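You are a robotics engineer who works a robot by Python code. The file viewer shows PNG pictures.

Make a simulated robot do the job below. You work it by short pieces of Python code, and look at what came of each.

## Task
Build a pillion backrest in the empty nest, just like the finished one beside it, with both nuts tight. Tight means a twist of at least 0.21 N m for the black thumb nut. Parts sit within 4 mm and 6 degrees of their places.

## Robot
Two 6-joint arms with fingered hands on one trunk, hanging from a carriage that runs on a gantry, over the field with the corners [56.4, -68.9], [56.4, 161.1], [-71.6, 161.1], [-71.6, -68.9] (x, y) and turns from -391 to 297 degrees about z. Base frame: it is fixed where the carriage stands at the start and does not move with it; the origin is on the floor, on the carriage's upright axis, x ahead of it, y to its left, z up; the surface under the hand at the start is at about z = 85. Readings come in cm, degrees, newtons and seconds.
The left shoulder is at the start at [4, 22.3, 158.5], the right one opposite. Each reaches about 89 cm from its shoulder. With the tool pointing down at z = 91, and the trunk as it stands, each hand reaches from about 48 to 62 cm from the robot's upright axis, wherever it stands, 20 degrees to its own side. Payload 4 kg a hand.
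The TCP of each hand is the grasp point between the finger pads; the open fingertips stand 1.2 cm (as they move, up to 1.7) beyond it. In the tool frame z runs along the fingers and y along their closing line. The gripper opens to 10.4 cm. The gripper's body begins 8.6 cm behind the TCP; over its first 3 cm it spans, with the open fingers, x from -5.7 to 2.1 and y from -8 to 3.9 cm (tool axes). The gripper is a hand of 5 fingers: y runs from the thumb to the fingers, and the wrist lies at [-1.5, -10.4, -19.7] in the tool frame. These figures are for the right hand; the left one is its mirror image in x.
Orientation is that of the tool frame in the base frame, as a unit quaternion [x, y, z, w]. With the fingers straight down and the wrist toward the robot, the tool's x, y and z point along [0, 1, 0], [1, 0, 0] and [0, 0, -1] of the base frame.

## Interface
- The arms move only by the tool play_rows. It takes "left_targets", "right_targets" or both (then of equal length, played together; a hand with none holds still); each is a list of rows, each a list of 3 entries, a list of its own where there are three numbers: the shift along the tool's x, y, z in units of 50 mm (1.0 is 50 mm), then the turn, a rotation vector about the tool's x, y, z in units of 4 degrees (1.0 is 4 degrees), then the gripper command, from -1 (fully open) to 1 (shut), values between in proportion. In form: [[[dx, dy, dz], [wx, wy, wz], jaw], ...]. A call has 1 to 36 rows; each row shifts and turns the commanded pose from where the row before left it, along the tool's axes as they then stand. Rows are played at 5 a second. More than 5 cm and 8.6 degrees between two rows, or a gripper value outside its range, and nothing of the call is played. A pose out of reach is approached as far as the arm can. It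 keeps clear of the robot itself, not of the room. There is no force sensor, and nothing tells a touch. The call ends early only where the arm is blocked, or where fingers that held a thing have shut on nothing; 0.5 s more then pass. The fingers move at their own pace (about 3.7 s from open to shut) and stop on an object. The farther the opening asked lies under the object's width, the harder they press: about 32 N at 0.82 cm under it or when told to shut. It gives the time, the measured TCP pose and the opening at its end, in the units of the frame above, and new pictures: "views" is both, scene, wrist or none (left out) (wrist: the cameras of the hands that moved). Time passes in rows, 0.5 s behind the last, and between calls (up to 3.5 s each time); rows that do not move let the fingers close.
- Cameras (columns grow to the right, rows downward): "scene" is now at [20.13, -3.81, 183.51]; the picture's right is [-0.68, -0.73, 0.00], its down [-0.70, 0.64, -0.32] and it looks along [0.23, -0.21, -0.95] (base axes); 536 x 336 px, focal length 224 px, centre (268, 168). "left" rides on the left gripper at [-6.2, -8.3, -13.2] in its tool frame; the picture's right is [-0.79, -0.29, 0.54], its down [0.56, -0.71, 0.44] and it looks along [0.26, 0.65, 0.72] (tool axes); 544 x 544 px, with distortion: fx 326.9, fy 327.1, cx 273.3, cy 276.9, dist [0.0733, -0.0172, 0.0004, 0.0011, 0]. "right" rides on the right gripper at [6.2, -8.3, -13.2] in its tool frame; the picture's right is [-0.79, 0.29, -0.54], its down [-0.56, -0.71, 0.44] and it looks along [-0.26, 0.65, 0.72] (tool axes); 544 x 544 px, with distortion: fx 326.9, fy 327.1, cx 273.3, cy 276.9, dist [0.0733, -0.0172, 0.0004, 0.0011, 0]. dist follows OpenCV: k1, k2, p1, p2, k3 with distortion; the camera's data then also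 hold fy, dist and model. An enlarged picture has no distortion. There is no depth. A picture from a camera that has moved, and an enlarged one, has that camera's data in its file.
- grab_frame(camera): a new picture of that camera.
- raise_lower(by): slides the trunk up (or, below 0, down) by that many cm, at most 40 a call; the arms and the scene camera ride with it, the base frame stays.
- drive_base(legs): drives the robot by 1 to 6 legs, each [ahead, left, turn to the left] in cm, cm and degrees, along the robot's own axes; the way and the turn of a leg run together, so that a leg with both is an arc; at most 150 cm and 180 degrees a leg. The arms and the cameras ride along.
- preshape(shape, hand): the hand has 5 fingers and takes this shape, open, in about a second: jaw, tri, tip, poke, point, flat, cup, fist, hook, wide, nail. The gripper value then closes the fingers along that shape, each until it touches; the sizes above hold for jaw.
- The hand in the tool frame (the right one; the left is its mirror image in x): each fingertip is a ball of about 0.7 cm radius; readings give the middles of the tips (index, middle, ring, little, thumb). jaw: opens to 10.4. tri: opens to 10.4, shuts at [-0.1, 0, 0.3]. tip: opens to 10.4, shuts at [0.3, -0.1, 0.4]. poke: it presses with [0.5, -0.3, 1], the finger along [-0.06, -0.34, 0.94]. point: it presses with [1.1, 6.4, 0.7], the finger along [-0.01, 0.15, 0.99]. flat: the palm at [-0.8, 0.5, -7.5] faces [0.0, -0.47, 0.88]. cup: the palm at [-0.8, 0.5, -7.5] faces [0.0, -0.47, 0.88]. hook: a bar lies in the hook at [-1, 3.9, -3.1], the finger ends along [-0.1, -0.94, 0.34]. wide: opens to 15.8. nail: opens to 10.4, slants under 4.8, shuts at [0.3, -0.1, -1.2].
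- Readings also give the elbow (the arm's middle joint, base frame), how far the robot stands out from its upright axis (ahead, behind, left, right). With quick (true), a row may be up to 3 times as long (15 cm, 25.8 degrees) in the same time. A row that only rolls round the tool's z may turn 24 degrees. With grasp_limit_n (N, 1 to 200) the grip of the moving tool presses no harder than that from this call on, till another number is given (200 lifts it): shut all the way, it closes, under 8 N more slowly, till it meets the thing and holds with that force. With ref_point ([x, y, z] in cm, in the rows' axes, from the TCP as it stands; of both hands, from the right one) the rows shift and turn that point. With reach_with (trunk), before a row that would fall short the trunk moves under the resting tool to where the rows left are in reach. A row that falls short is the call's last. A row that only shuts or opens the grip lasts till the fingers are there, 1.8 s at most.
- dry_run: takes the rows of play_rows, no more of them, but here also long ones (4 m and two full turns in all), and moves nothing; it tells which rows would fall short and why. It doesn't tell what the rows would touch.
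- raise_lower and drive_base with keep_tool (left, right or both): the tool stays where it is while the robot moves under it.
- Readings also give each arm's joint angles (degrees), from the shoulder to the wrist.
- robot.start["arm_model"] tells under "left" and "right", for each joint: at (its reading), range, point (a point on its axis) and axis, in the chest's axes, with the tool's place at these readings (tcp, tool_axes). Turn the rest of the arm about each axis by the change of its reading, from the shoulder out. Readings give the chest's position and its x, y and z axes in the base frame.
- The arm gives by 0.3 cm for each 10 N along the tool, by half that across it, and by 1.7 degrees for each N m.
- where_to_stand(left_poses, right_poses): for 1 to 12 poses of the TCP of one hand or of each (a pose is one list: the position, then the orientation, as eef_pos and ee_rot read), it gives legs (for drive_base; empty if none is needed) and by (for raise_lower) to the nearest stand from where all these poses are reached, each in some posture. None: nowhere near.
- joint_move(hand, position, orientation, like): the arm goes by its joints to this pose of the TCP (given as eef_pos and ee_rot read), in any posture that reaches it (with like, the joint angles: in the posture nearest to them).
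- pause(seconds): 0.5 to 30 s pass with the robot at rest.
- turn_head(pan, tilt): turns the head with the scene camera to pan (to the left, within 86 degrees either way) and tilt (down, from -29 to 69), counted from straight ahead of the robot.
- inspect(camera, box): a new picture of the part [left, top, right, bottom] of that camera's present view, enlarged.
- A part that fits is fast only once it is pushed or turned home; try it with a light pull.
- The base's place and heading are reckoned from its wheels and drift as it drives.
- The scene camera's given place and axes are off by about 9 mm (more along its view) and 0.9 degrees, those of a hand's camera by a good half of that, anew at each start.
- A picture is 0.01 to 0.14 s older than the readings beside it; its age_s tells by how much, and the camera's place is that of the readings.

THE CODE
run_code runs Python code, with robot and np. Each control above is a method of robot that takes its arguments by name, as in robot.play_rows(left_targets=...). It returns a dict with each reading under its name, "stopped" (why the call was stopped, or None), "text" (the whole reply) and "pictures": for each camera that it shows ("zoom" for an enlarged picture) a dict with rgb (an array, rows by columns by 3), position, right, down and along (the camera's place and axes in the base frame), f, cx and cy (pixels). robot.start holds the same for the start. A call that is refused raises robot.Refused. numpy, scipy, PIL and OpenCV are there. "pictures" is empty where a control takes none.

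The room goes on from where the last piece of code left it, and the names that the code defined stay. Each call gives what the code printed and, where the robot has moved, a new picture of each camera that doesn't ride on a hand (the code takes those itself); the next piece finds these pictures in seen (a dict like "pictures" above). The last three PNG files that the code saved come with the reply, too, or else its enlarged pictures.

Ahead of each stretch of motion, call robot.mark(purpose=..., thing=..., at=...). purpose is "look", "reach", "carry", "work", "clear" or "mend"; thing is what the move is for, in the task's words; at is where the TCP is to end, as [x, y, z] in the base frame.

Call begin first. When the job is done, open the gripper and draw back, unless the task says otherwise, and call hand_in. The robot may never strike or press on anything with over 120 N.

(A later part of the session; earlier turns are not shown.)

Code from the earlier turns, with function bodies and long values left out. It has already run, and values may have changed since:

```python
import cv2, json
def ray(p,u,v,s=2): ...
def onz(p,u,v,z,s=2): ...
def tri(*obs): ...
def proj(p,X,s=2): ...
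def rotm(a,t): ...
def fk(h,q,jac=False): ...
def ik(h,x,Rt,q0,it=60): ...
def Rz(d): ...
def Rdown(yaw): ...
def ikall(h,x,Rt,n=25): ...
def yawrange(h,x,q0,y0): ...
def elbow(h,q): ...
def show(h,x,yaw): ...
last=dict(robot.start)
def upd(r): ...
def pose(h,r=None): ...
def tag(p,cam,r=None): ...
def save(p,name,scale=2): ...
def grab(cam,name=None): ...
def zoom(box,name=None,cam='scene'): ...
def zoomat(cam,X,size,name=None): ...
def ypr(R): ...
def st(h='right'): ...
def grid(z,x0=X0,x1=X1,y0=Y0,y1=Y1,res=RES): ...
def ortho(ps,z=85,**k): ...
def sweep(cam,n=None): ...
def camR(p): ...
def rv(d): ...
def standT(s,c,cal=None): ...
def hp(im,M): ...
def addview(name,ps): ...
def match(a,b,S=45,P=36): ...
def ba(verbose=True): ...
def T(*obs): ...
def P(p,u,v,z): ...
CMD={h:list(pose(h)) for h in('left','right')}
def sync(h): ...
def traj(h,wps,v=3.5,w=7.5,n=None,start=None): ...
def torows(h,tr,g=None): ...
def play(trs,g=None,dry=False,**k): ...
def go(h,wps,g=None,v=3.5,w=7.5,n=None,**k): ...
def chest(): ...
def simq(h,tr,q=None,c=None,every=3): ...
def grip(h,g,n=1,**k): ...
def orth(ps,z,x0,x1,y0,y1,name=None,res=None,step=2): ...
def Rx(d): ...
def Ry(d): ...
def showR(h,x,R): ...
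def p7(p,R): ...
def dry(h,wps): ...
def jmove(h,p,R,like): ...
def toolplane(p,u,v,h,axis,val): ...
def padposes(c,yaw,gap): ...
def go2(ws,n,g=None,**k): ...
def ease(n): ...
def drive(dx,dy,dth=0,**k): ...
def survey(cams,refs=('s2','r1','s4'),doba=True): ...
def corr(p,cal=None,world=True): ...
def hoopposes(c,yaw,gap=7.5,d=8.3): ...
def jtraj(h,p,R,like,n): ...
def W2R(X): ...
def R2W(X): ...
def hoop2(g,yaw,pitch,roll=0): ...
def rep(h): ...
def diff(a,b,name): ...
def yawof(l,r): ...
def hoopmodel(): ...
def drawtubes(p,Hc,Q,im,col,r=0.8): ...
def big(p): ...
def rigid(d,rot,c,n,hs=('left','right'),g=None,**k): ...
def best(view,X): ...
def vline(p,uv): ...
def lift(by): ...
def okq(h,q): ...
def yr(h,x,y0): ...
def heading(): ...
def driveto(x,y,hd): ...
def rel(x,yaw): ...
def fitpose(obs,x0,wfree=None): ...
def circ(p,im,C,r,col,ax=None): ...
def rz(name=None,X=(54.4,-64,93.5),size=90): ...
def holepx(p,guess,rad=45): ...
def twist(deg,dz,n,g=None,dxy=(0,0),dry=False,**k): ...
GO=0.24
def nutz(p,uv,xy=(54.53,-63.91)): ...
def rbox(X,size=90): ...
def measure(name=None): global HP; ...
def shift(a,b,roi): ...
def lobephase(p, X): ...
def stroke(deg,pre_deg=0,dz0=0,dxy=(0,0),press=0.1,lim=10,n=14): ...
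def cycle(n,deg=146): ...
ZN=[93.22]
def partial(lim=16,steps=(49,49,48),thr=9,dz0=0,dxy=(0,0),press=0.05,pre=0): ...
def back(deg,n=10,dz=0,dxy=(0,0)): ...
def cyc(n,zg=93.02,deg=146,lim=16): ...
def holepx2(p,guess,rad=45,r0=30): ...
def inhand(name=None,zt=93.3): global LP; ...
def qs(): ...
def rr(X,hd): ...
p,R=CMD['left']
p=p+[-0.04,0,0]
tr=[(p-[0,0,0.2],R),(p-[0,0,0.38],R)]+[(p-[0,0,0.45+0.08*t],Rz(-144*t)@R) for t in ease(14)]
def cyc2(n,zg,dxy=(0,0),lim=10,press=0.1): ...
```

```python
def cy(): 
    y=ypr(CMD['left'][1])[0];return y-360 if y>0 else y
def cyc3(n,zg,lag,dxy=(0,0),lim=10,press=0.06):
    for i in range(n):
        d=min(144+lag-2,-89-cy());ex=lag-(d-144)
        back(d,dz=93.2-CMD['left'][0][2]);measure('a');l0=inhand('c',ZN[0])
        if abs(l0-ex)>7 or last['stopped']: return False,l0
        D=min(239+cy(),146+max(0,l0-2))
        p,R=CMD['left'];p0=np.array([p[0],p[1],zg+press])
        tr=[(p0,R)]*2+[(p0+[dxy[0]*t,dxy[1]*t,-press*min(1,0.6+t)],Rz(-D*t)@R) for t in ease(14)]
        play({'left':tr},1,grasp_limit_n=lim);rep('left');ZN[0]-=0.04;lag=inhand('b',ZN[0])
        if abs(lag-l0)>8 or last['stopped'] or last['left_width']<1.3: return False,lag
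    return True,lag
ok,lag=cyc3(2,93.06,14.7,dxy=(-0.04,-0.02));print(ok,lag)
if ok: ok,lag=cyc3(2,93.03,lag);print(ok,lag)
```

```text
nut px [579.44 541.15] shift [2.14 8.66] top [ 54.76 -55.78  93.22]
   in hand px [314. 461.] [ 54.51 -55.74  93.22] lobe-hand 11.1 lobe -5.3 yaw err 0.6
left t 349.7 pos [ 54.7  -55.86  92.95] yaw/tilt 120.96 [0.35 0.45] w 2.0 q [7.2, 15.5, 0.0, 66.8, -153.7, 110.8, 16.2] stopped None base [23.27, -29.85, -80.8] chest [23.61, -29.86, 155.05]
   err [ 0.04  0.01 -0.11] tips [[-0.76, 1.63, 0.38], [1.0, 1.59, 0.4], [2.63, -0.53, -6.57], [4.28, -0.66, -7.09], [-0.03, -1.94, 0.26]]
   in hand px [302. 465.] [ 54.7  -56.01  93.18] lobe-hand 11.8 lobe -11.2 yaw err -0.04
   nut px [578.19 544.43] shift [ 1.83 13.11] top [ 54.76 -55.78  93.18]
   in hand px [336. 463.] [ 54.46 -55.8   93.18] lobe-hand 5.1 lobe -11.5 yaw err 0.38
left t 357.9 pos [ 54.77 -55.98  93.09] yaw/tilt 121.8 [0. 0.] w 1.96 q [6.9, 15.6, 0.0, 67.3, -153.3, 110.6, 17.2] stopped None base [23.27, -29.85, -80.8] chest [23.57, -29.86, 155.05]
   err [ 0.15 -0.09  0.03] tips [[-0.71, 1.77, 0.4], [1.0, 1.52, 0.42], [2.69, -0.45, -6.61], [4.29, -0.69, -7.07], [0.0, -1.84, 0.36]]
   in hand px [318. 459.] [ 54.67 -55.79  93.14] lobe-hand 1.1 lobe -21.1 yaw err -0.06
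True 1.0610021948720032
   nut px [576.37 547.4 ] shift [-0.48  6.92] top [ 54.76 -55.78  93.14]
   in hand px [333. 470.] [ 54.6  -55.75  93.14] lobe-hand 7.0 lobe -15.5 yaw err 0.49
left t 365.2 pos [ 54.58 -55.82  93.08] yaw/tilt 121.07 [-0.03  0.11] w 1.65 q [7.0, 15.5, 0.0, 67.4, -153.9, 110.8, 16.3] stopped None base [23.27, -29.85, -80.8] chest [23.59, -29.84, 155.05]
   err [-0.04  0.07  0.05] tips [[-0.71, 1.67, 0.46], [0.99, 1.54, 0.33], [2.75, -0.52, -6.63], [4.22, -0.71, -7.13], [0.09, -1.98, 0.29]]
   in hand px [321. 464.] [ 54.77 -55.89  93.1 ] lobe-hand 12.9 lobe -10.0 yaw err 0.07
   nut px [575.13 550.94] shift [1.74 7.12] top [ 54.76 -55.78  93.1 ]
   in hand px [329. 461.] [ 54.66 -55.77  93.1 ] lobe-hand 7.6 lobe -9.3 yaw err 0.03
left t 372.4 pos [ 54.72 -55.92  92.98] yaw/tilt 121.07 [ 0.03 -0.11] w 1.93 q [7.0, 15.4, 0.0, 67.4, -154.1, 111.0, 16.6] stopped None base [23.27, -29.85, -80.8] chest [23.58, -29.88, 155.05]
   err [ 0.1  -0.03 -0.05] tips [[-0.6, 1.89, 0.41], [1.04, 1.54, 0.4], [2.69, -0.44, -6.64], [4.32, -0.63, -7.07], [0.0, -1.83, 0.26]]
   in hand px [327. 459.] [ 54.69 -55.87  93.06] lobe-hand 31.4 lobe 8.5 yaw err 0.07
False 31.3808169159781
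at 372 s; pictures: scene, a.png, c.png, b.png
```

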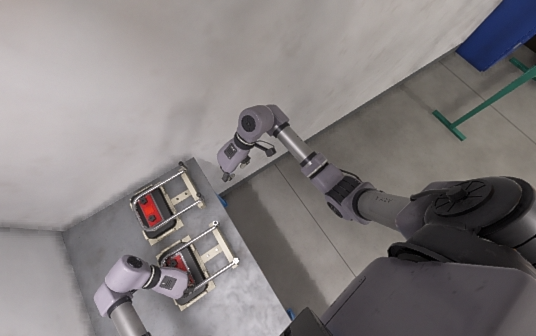

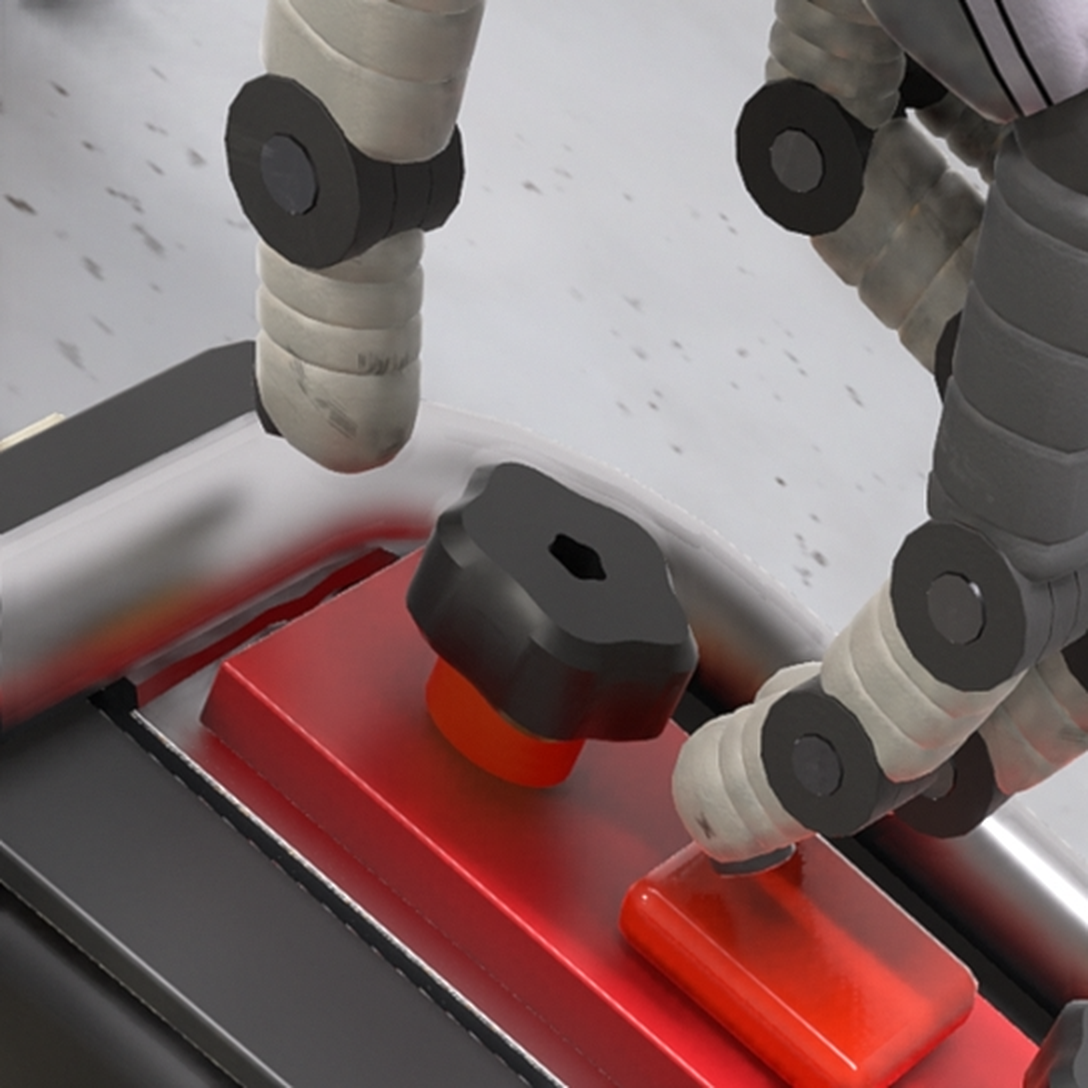

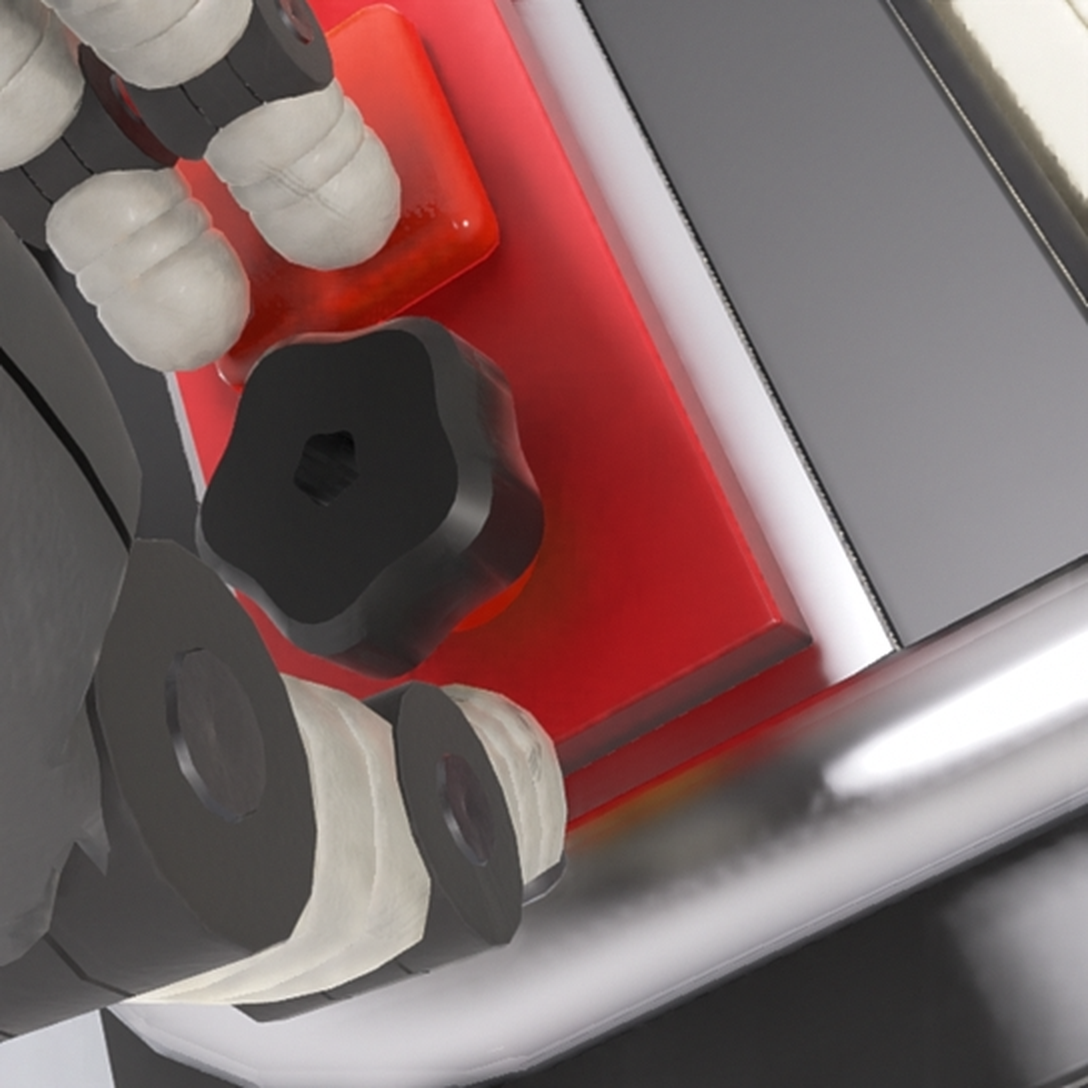

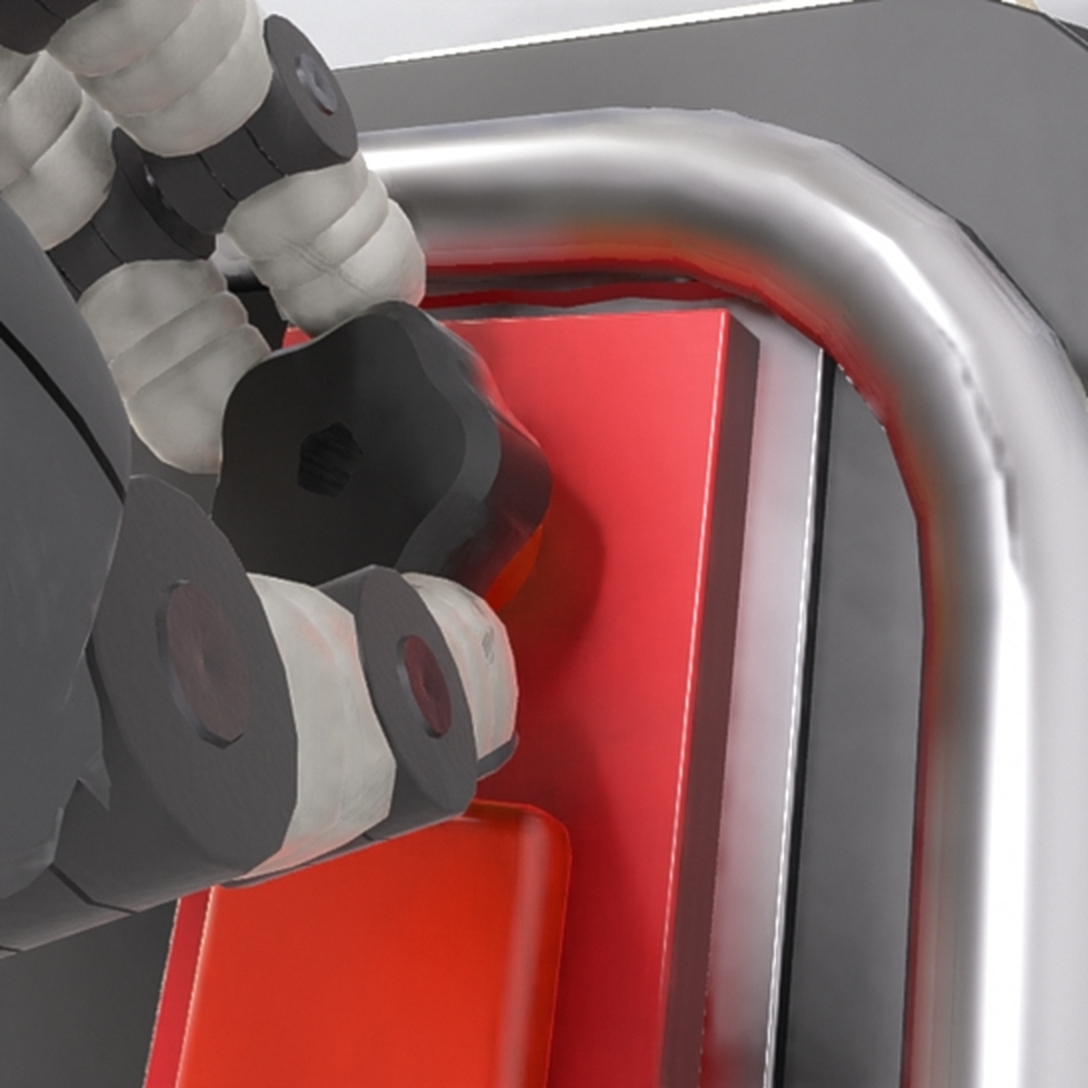

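```python
back(140,dz=93.2-CMD['left'][0][2]);rep('left');measure('a');l0=inhand('c',ZN[0])
def steps(ds,l0,lim,dz0=-0.12,thr=10):
    for i,d in enumerate(ds):
        if i==0: stroke(-d,dz0=dz0,press=0.06,lim=lim,n=6)
        else: twist(-d,0,6)
        rep('left');lag=inhand('b',ZN[0])
        if abs((lag-l0+36)%72-36)>thr or last['stopped'] or last['left_width']<1.3: return False
    return True
print(steps((46,46,46),l0,16))
```

```text
left t 376.0 pos [ 54.7  -55.89  93.24] yaw/tilt -98.72 [-0.11  0.01] w 3.8 q [-25.9, 25.1, 0.0, 93.4, -137.2, 32.7, 151.4] stopped None base [23.27, -29.85, -80.8] chest [23.6, -29.86, 155.05]
   err [ 0.08 -0.    0.04] tips [[-0.86, 2.67, 0.39], [0.97, 2.65, 0.41], [2.57, -0.66, -5.52], [4.31, -0.95, -6.17], [0.06, -2.82, 0.31]]
   nut px [573.46 553.43] shift [0.04 7.01] top [ 54.76 -55.77  93.06]
   in hand px [335. 476.] [ 54.66 -55.85  93.06] lobe-hand 30.4 lobe 3.6 yaw err 0.28
left t 379.1 pos [ 54.56 -56.02  93.02] yaw/tilt -144.77 [ 0.36 -0.06] w 1.64 q [-15.6, 26.3, 0.0, 79.6, -110.6, 58.0, 90.8] stopped None base [23.27, -29.85, -80.8] chest [23.59, -29.85, 155.05]
   err [-0.06 -0.13  0.  ] tips [[-0.62, 1.73, 0.5], [1.0, 1.52, 0.39], [2.69, -0.39, -6.43], [4.36, -0.72, -7.16], [-0.01, -1.87, 0.33]]
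   in hand px [323. 467.] [ 54.71 -55.75  93.06] lobe-hand 30.8 lobe 30.1 yaw err 0.23
left t 382.0 pos [ 54.54 -56.    93.  ] yaw/tilt 169.13 [-0.16  0.02] w 1.68 q [-1.6, 23.0, 0.0, 69.1, -123.3, 88.9, 55.3] stopped None base [23.27, -29.85, -80.8] chest [23.6, -29.87, 155.05]
   err [-0.08 -0.11 -0.02] tips [[-0.62, 1.73, 0.5], [1.0, 1.52, 0.39], [2.69, -0.39, -6.43], [4.36, -0.72, -7.16], [-0.01, -1.87, 0.33]]
   in hand px [323. 468.] [ 54.92 -55.71  93.06] lobe-hand 29.7 lobe -17.1 yaw err 0.13
left t 383.6 pos [ 54.53 -56.    93.  ] yaw/tilt 123.24 [0.04 0.25] w 1.58 q [6.9, 15.9, 0.0, 66.9, -152.2, 110.2, 18.3] stopped None base [23.27, -29.85, -80.8] chest [23.57, -29.87, 155.05]
   err [-0.09 -0.11 -0.02] tips [[-0.68, 1.63, 0.47], [1.0, 1.52, 0.39], [2.69, -0.39, -6.43], [4.36, -0.72, -7.16], [-0.34, -1.75, 0.28]]
   in hand px [323. 469.] [ 54.75 -56.03  93.06] lobe-hand -30.1 lobe 21.1 yaw err 0.24
False
at 384 s; pictures: scene, a.png, c.png, b.png
```

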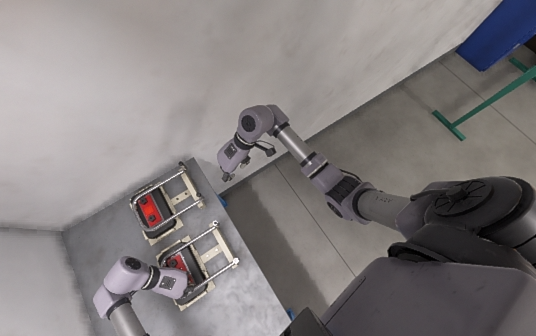

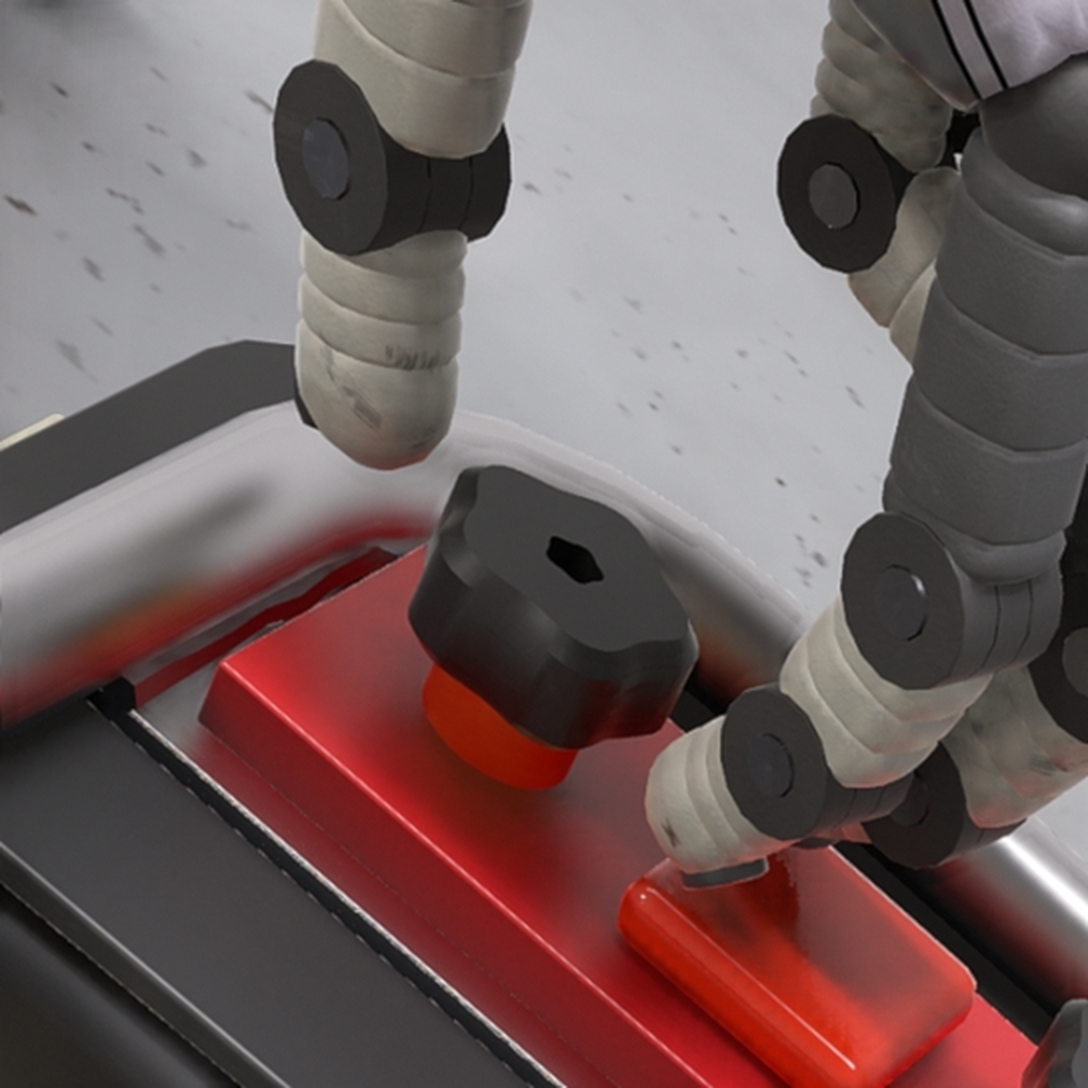

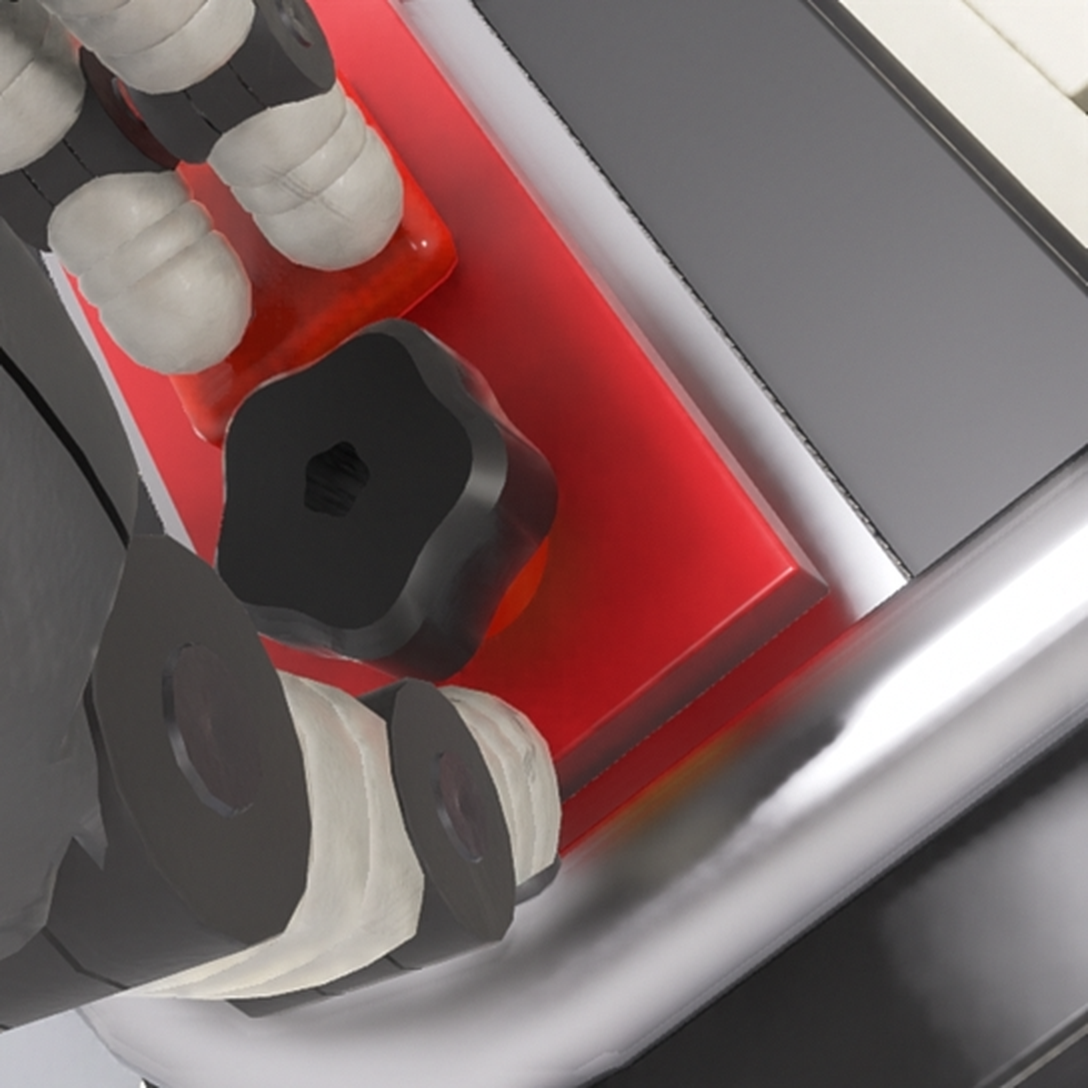

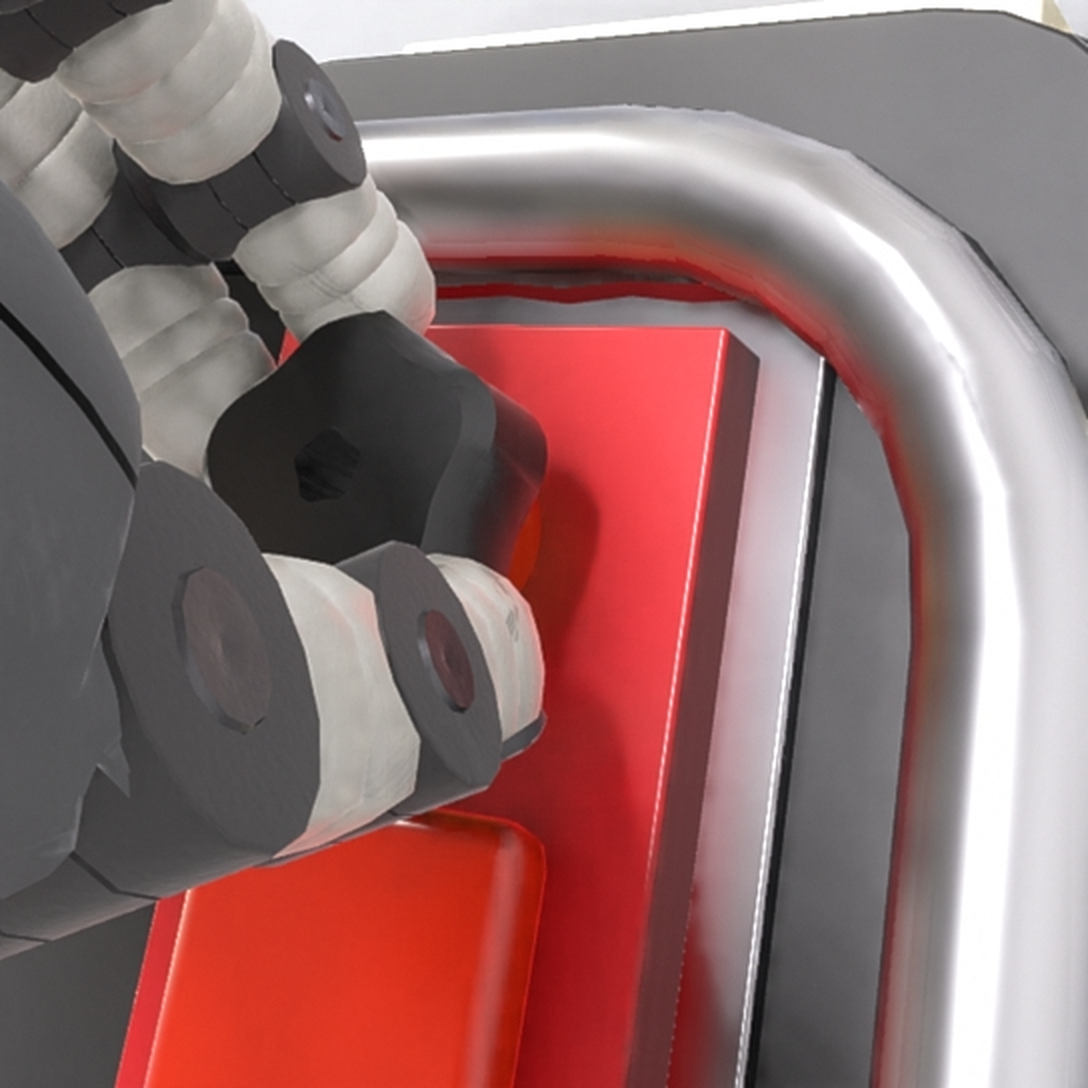

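```python
def depthpt(o,d):
    def hit(z): 
        t=(z-o[2])/d[2];return o+t*d if t>0 else None
    X=hit(90.5)
    if X is not None and 48.8<X[0]<60.3 and (-69.5<X[1]<-50.3 or -96.5<X[1]<-77.3): return X
    X=hit(85.2)
    if X is not None and 30<X[0]<89 and -100<X[1]<60: return X
    X=hit(0)
    if X is not None and np.linalg.norm(X-o)<300: return X
    return o+d/np.linalg.norm(d)*300
def relmotion(A,B,verbose=True):
    rows=[];rhs=[];tcp=np.array(A[0]['rd']['left_eef_pos'])
    for a,b in zip(A,B):
        ga=cv2.cvtColor(a['rgb'],cv2.COLOR_RGB2GRAY);gb=cv2.cvtColor(b['rgb'],cv2.COLOR_RGB2GRAY)
        f=lambda g:np.clip((cv2.GaussianBlur(g.astype(np.float32),(0,0),1)/(cv2.GaussianBlur(g.astype(np.float32),(0,0),10)+5)-1)*200+128,0,255).astype(np.uint8)
        ga,gb=f(ga),f(gb)
        pts=cv2.goodFeaturesToTrack(ga,80,0.08,12)
        if pts is None: continue
        p2,s_,e_=cv2.calcOpticalFlowPyrLK(ga,gb,pts,None,winSize=(25,25),maxLevel=3);p3,s2,_=cv2.calcOpticalFlowPyrLK(gb,ga,p2,None,winSize=(25,25),maxLevel=3)
        ca=corr(a)
        for u,v,w,ok in zip(pts[:,0],p2[:,0],p3[:,0],s_[:,0]&s2[:,0]):
            if not ok or np.linalg.norm(u-w)>0.3 or np.linalg.norm(u-v)<0.25: continue
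            o,d=ray(ca,*(2*u));_,d2=ray(ca,*(2*v));d=d/np.linalg.norm(d);d2=d2/np.linalg.norm(d2);X=depthpt(o,d);L=np.linalg.norm(X-o)
            Pj=(np.eye(3)-np.outer(d,d))/L;r=X-tcp;K=np.array([[0,-r[2],r[1]],[r[2],0,-r[0]],[-r[1],r[0],0]])
            rows.append(np.c_[-Pj,Pj@K]);rhs.append(d2-d)
    J=np.array(rows);y=np.array(rhs);w=np.ones(len(y))
    for s in (5e-3,3e-3,2e-3,1e-3,1e-3,6e-4,6e-4,4e-4,4e-4,4e-4):
        Jw=(J*w[:,None,None]).reshape(-1,6);x=np.linalg.lstsq(Jw,(y*w[:,None]).ravel(),rcond=None)[0];e=np.linalg.norm(J@x-y,axis=1);w=1/(1+(e/s)**2)
    sd=np.sqrt(np.diag(np.linalg.inv(Jw.T@Jw)))*4e-4
    print('   moved',x[:3].round(3),'rot deg',np.degrees(x[3:]).round(3),'sd',np.degrees(sd[3:]).round(3),'inl',(e<6e-4).sum(),'/',len(e));return x
A0=sweep('left');grip('left',GO,1);rep('left');B0=sweep('left');relmotion(A0,B0);l0=inhand('c',93.02)
```

```text
left t 385.1 pos [ 54.87 -55.88  92.91] yaw/tilt 123.1 [0. 0.] w 4.01 q [7.0, 15.9, 0.0, 66.9, -152.5, 110.2, 18.1] stopped None base [23.27, -29.85, -80.8] chest [23.6, -29.86, 155.05]
   err [ 0.25  0.01 -0.11] tips [[-0.83, 2.72, 0.39], [0.97, 2.65, 0.41], [2.66, -0.68, -5.57], [4.16, -1.0, -6.3], [0.02, -2.84, 0.34]]
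   moved [0.14 0.02 0.01] rot deg [ 0.12 -0.2  -0.84] sd [0.01 0.01 0.01] inl 77 / 112
   in hand px [308. 471.] [ 54.7  -56.01  93.02] lobe-hand -31.9 lobe 19.2 yaw err 0.1
at 385 s; pictures: scene, c.png
```

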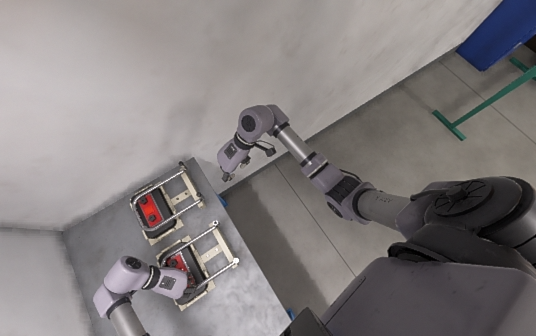

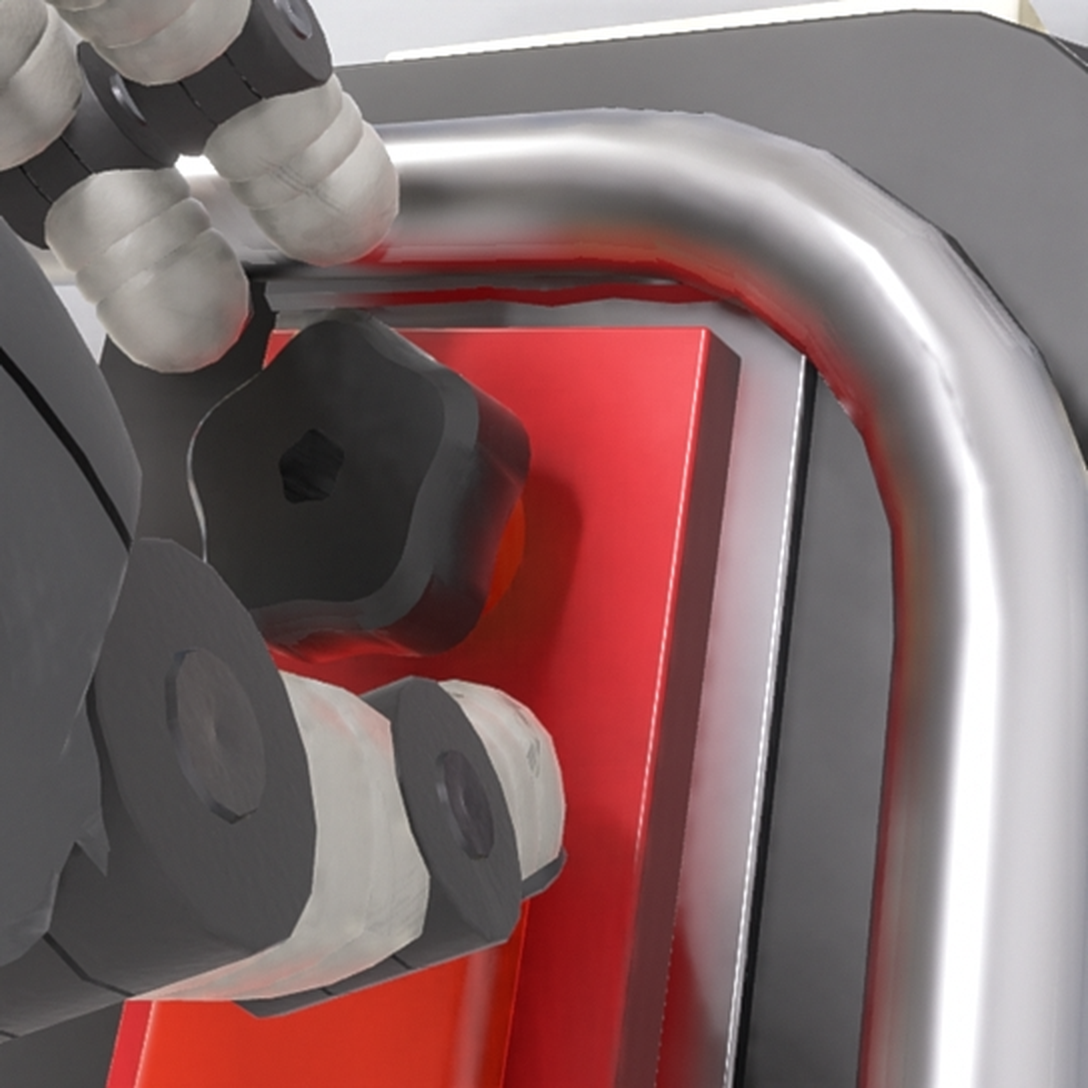

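```python
ZN[0]=93.0
p,R=CMD['left'];tr=[(p+np.array([0.04*t,-0.04*t,0.1*min(1,3*t)*(1-t**4)]),Rz(38*t)@R) for t in ease(4)]
play({'left':tr},GO);rep('left');l0=inhand('c',93.0);B0=sweep('left');Rb=CMD['left'][1]
tx=CMD['left'][1][:2,0]
p,R=CMD['left'];tr=[(p,R)]*2+[(p+np.r_[-0.1*t*tx,0],Rz(-18*t)@R) for t in ease(4)]
play({'left':tr},1,grasp_limit_n=24);rep('left');inhand('b',93.0)
```

```text
left t 386.3 pos [ 54.81 -55.93  93.08] yaw/tilt 161.61 [ 0.39 -0.14] w 4.0 q [0.9, 21.9, 0.0, 67.4, -127.8, 93.8, 49.6] stopped None base [23.27, -29.85, -80.8] chest [23.6, -29.87, 155.05]
   err [ 0.15 -0.    0.06] tips [[-0.78, 2.67, 0.35], [0.97, 2.65, 0.41], [2.6, -0.77, -5.65], [4.24, -1.04, -6.16], [0.02, -2.84, 0.34]]
   in hand px [326. 453.] [ 54.62 -56.01  93.  ] lobe-hand 8.0 lobe 25.6 yaw err 0.61
left t 389.0 pos [ 54.71 -56.04  93.05] yaw/tilt 143.49 [-0.05  0.1 ] w 1.81 q [4.6, 19.2, 0.0, 66.0, -138.4, 102.3, 35.2] stopped None base [23.27, -29.85, -80.8] chest [23.57, -29.91, 155.05]
   err [ 0.02 -0.21  0.03] tips [[-0.77, 1.82, 0.45], [1.02, 1.27, 0.32], [2.72, -0.34, -6.6], [4.37, -0.75, -6.99], [-0.34, -1.71, 0.33]]
   in hand px [344. 437.] [ 54.65 -55.81  93.  ] lobe-hand 24.1 lobe 23.5 yaw err 0.49
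at 389 s; pictures: scene, c.png, b.png
```

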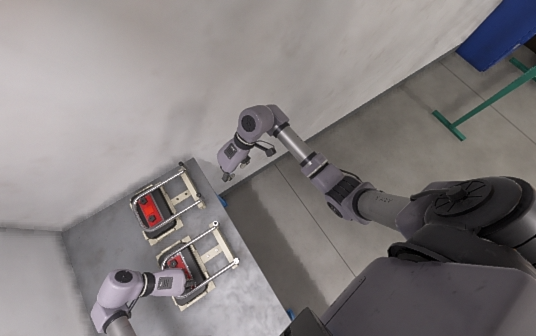

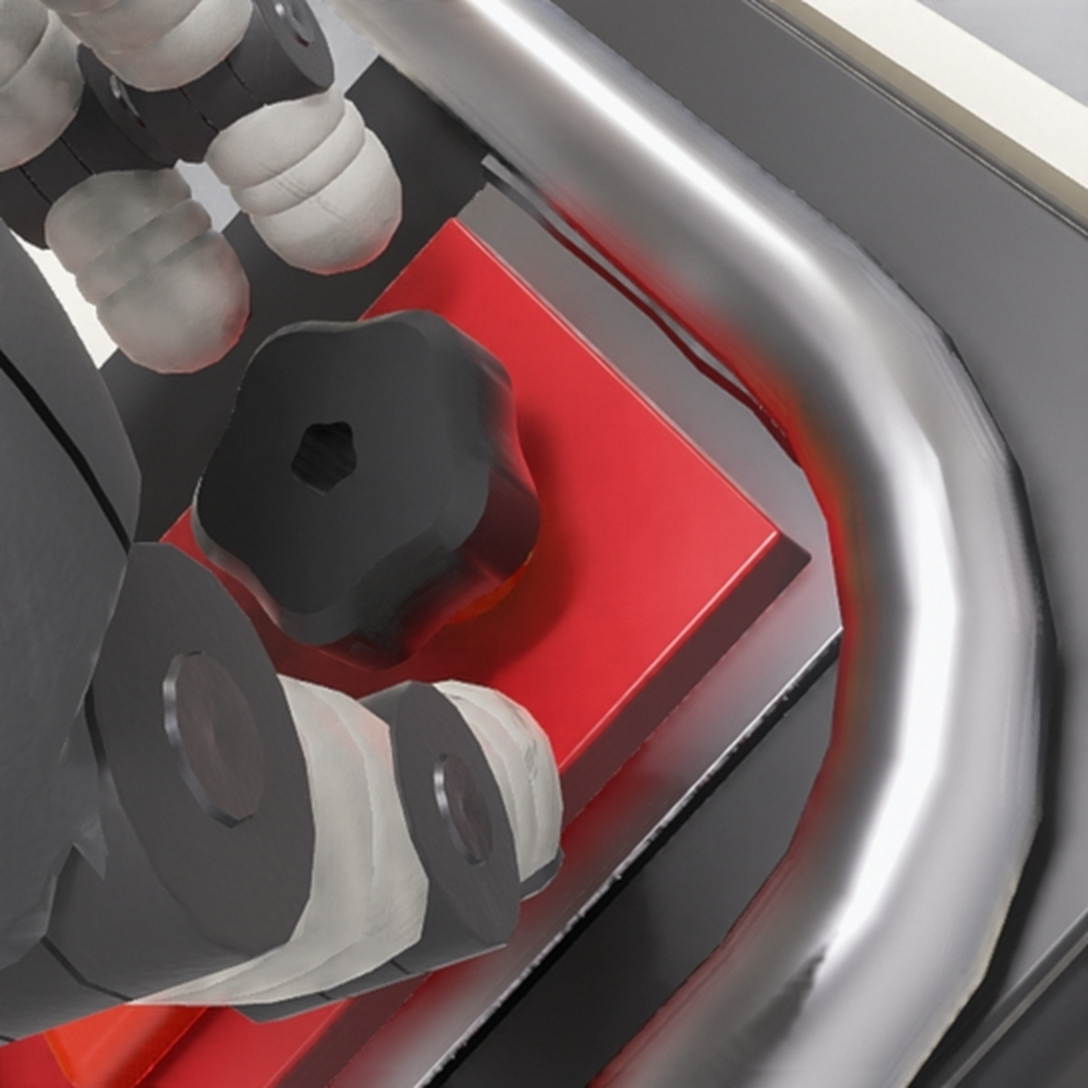

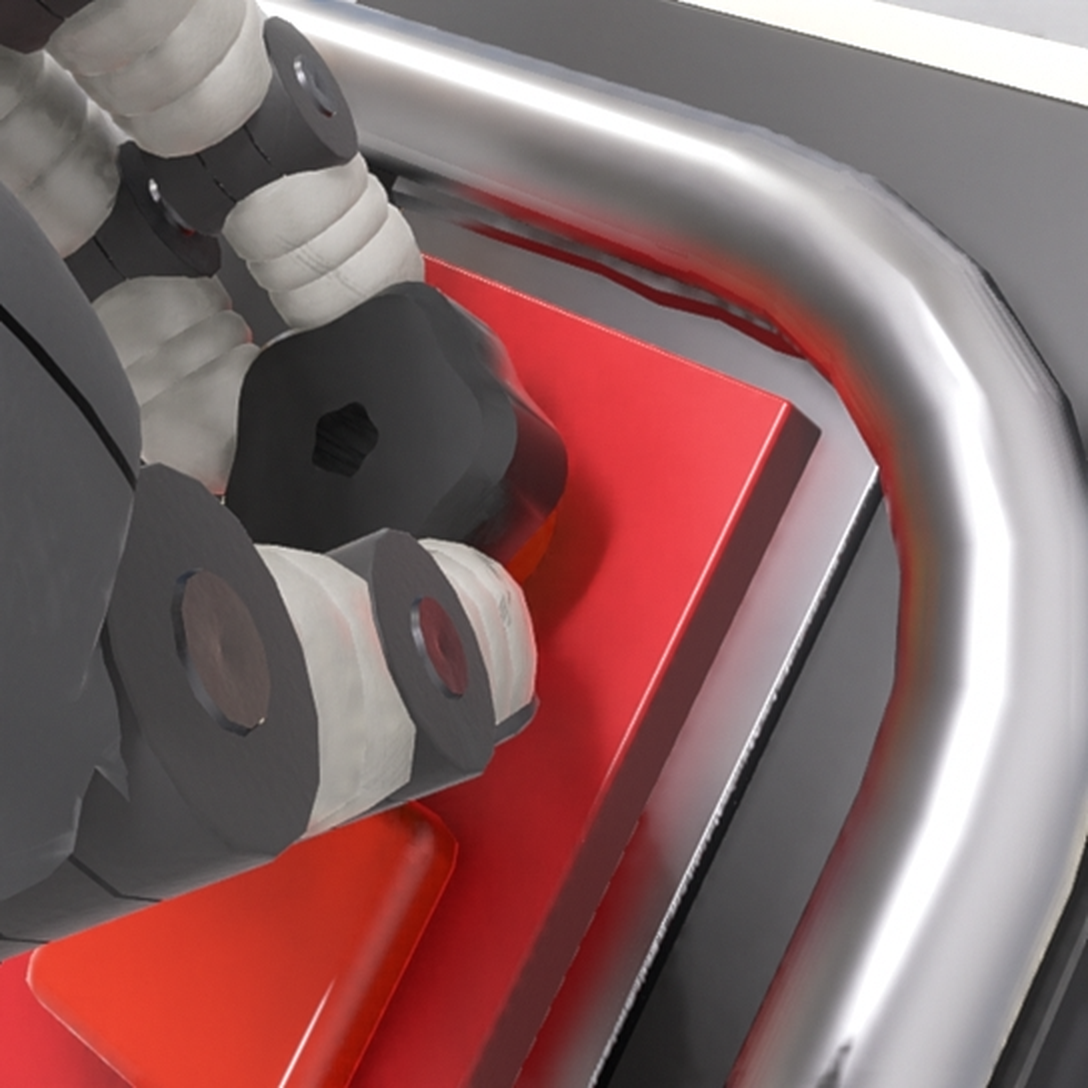

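```python
tx=CMD['left'][1][:2,0]
twist(-10,0,3,g=1,dxy=-0.2*tx);rep('left');inhand('b',93.0);measure('a');
```

```text
left t 390.1 pos [ 54.67 -56.03  93.05] yaw/tilt 133.79 [-0.28  0.38] w 1.67 q [6.0, 17.7, 0.0, 66.0, -144.6, 106.3, 27.0] stopped None base [23.27, -29.85, -80.8] chest [23.34, -29.97, 154.92]
   err [-0.15 -0.36  0.03] tips [[-0.77, 1.82, 0.45], [1.02, 1.27, 0.32], [2.72, -0.34, -6.6], [4.37, -0.75, -6.99], [-0.22, -1.71, 0.34]]
   in hand px [348. 434.] [ 54.75 -55.84  93.  ] lobe-hand 26.1 lobe 15.9 yaw err 0.79
   nut px [575.04 552.03] shift [-9.17 -5.81] top [ 54.76 -55.78  93.09]
at 390 s; pictures: scene, b.png, a.png
```

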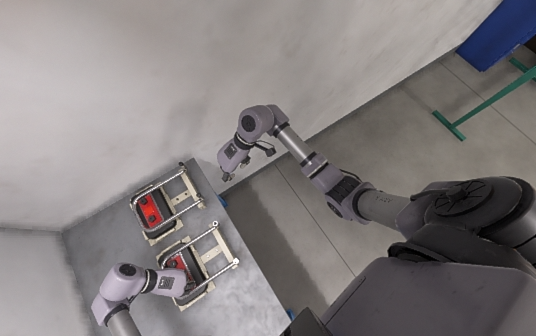

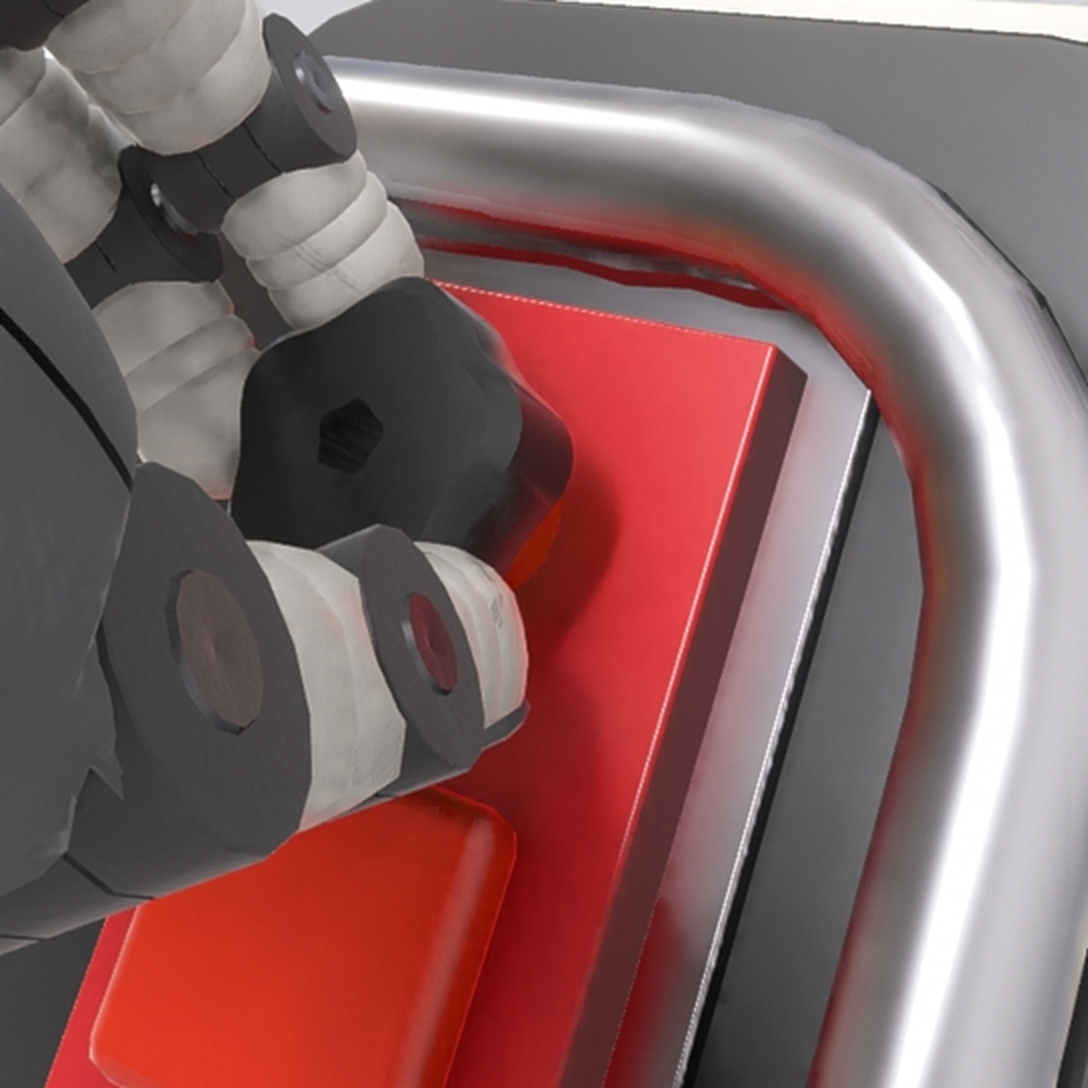

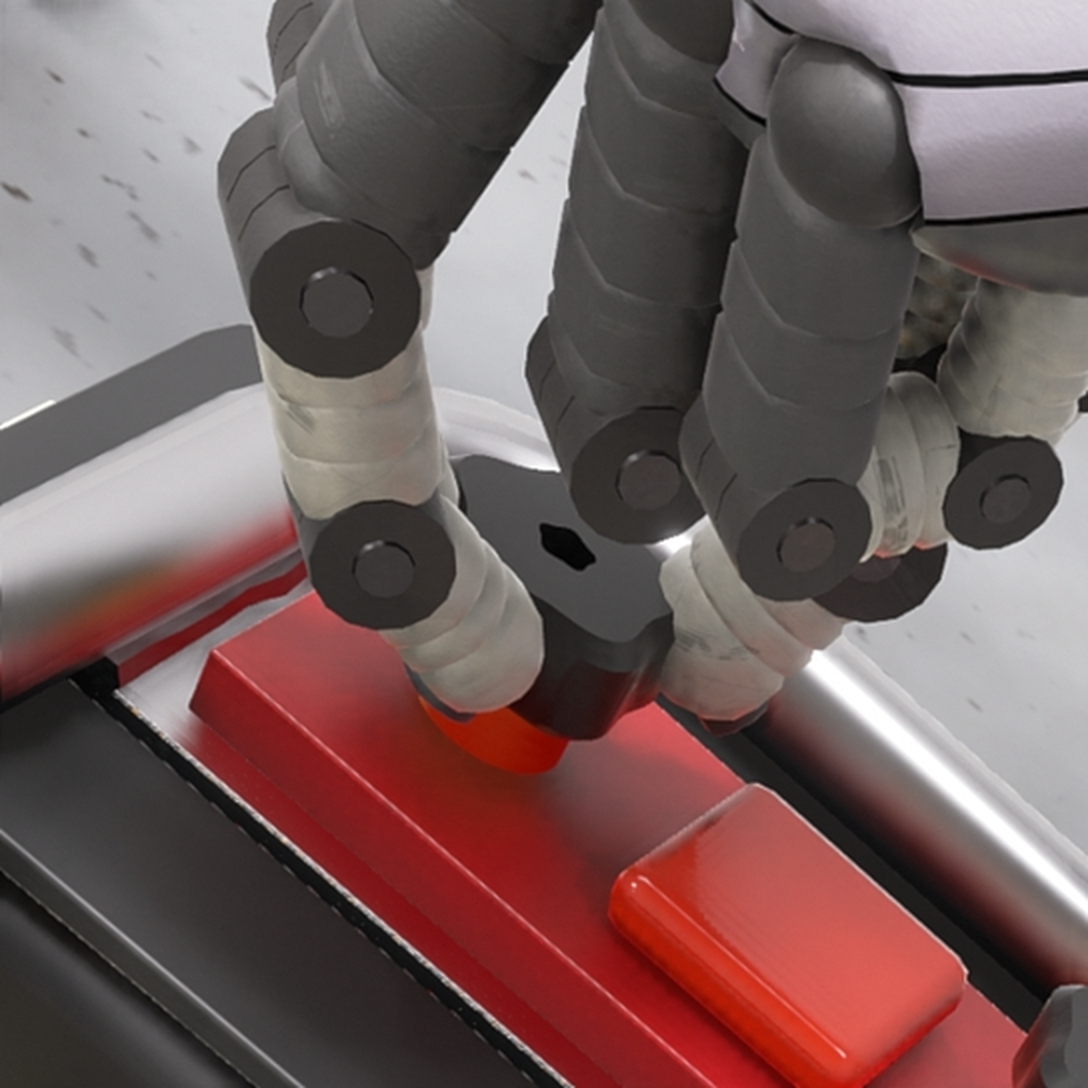

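```python
robot.mark(purpose='clear',thing='black thumb nut',at=[54.8,-55.7,93.0])
A0=sweep('left');grip('left',GO,1);rep('left');B0=sweep('left');relmotion(A0,B0);LP=np.array([310.,460]);l0=inhand('c',93.0);measure('a')
zoomat('scene',[46,-60,92],100,'s_now');
```

```text
left t 391.7 pos [ 55.02 -55.65  93.04] yaw/tilt 133.33 [0.21 0.08] w 4.1 q [5.8, 17.9, 0.0, 66.3, -144.9, 106.6, 26.9] stopped None base [23.27, -29.85, -80.8] chest [23.47, -29.94, 154.98]
   err [0.2  0.02 0.02] tips [[-0.81, 2.71, 0.44], [1.05, 2.72, 0.39], [2.62, -0.69, -5.59], [4.24, -0.94, -6.22], [0.01, -2.79, 0.37]]
   moved [ 0.01  0.44 -0.2 ] rot deg [ 0.48 -0.35 -0.43] sd [0.05 0.06 0.03] inl 12 / 36
   in hand px [298. 477.] [ 54.69 -55.8   93.  ] lobe-hand 31.5 lobe 20.8 yaw err 0.33
   nut px [575.28 550.54] shift [-2.85  7.7 ] top [ 54.76 -55.78  93.1 ]
at 392 s; pictures: scene, c.png, a.png, s_now.png
```

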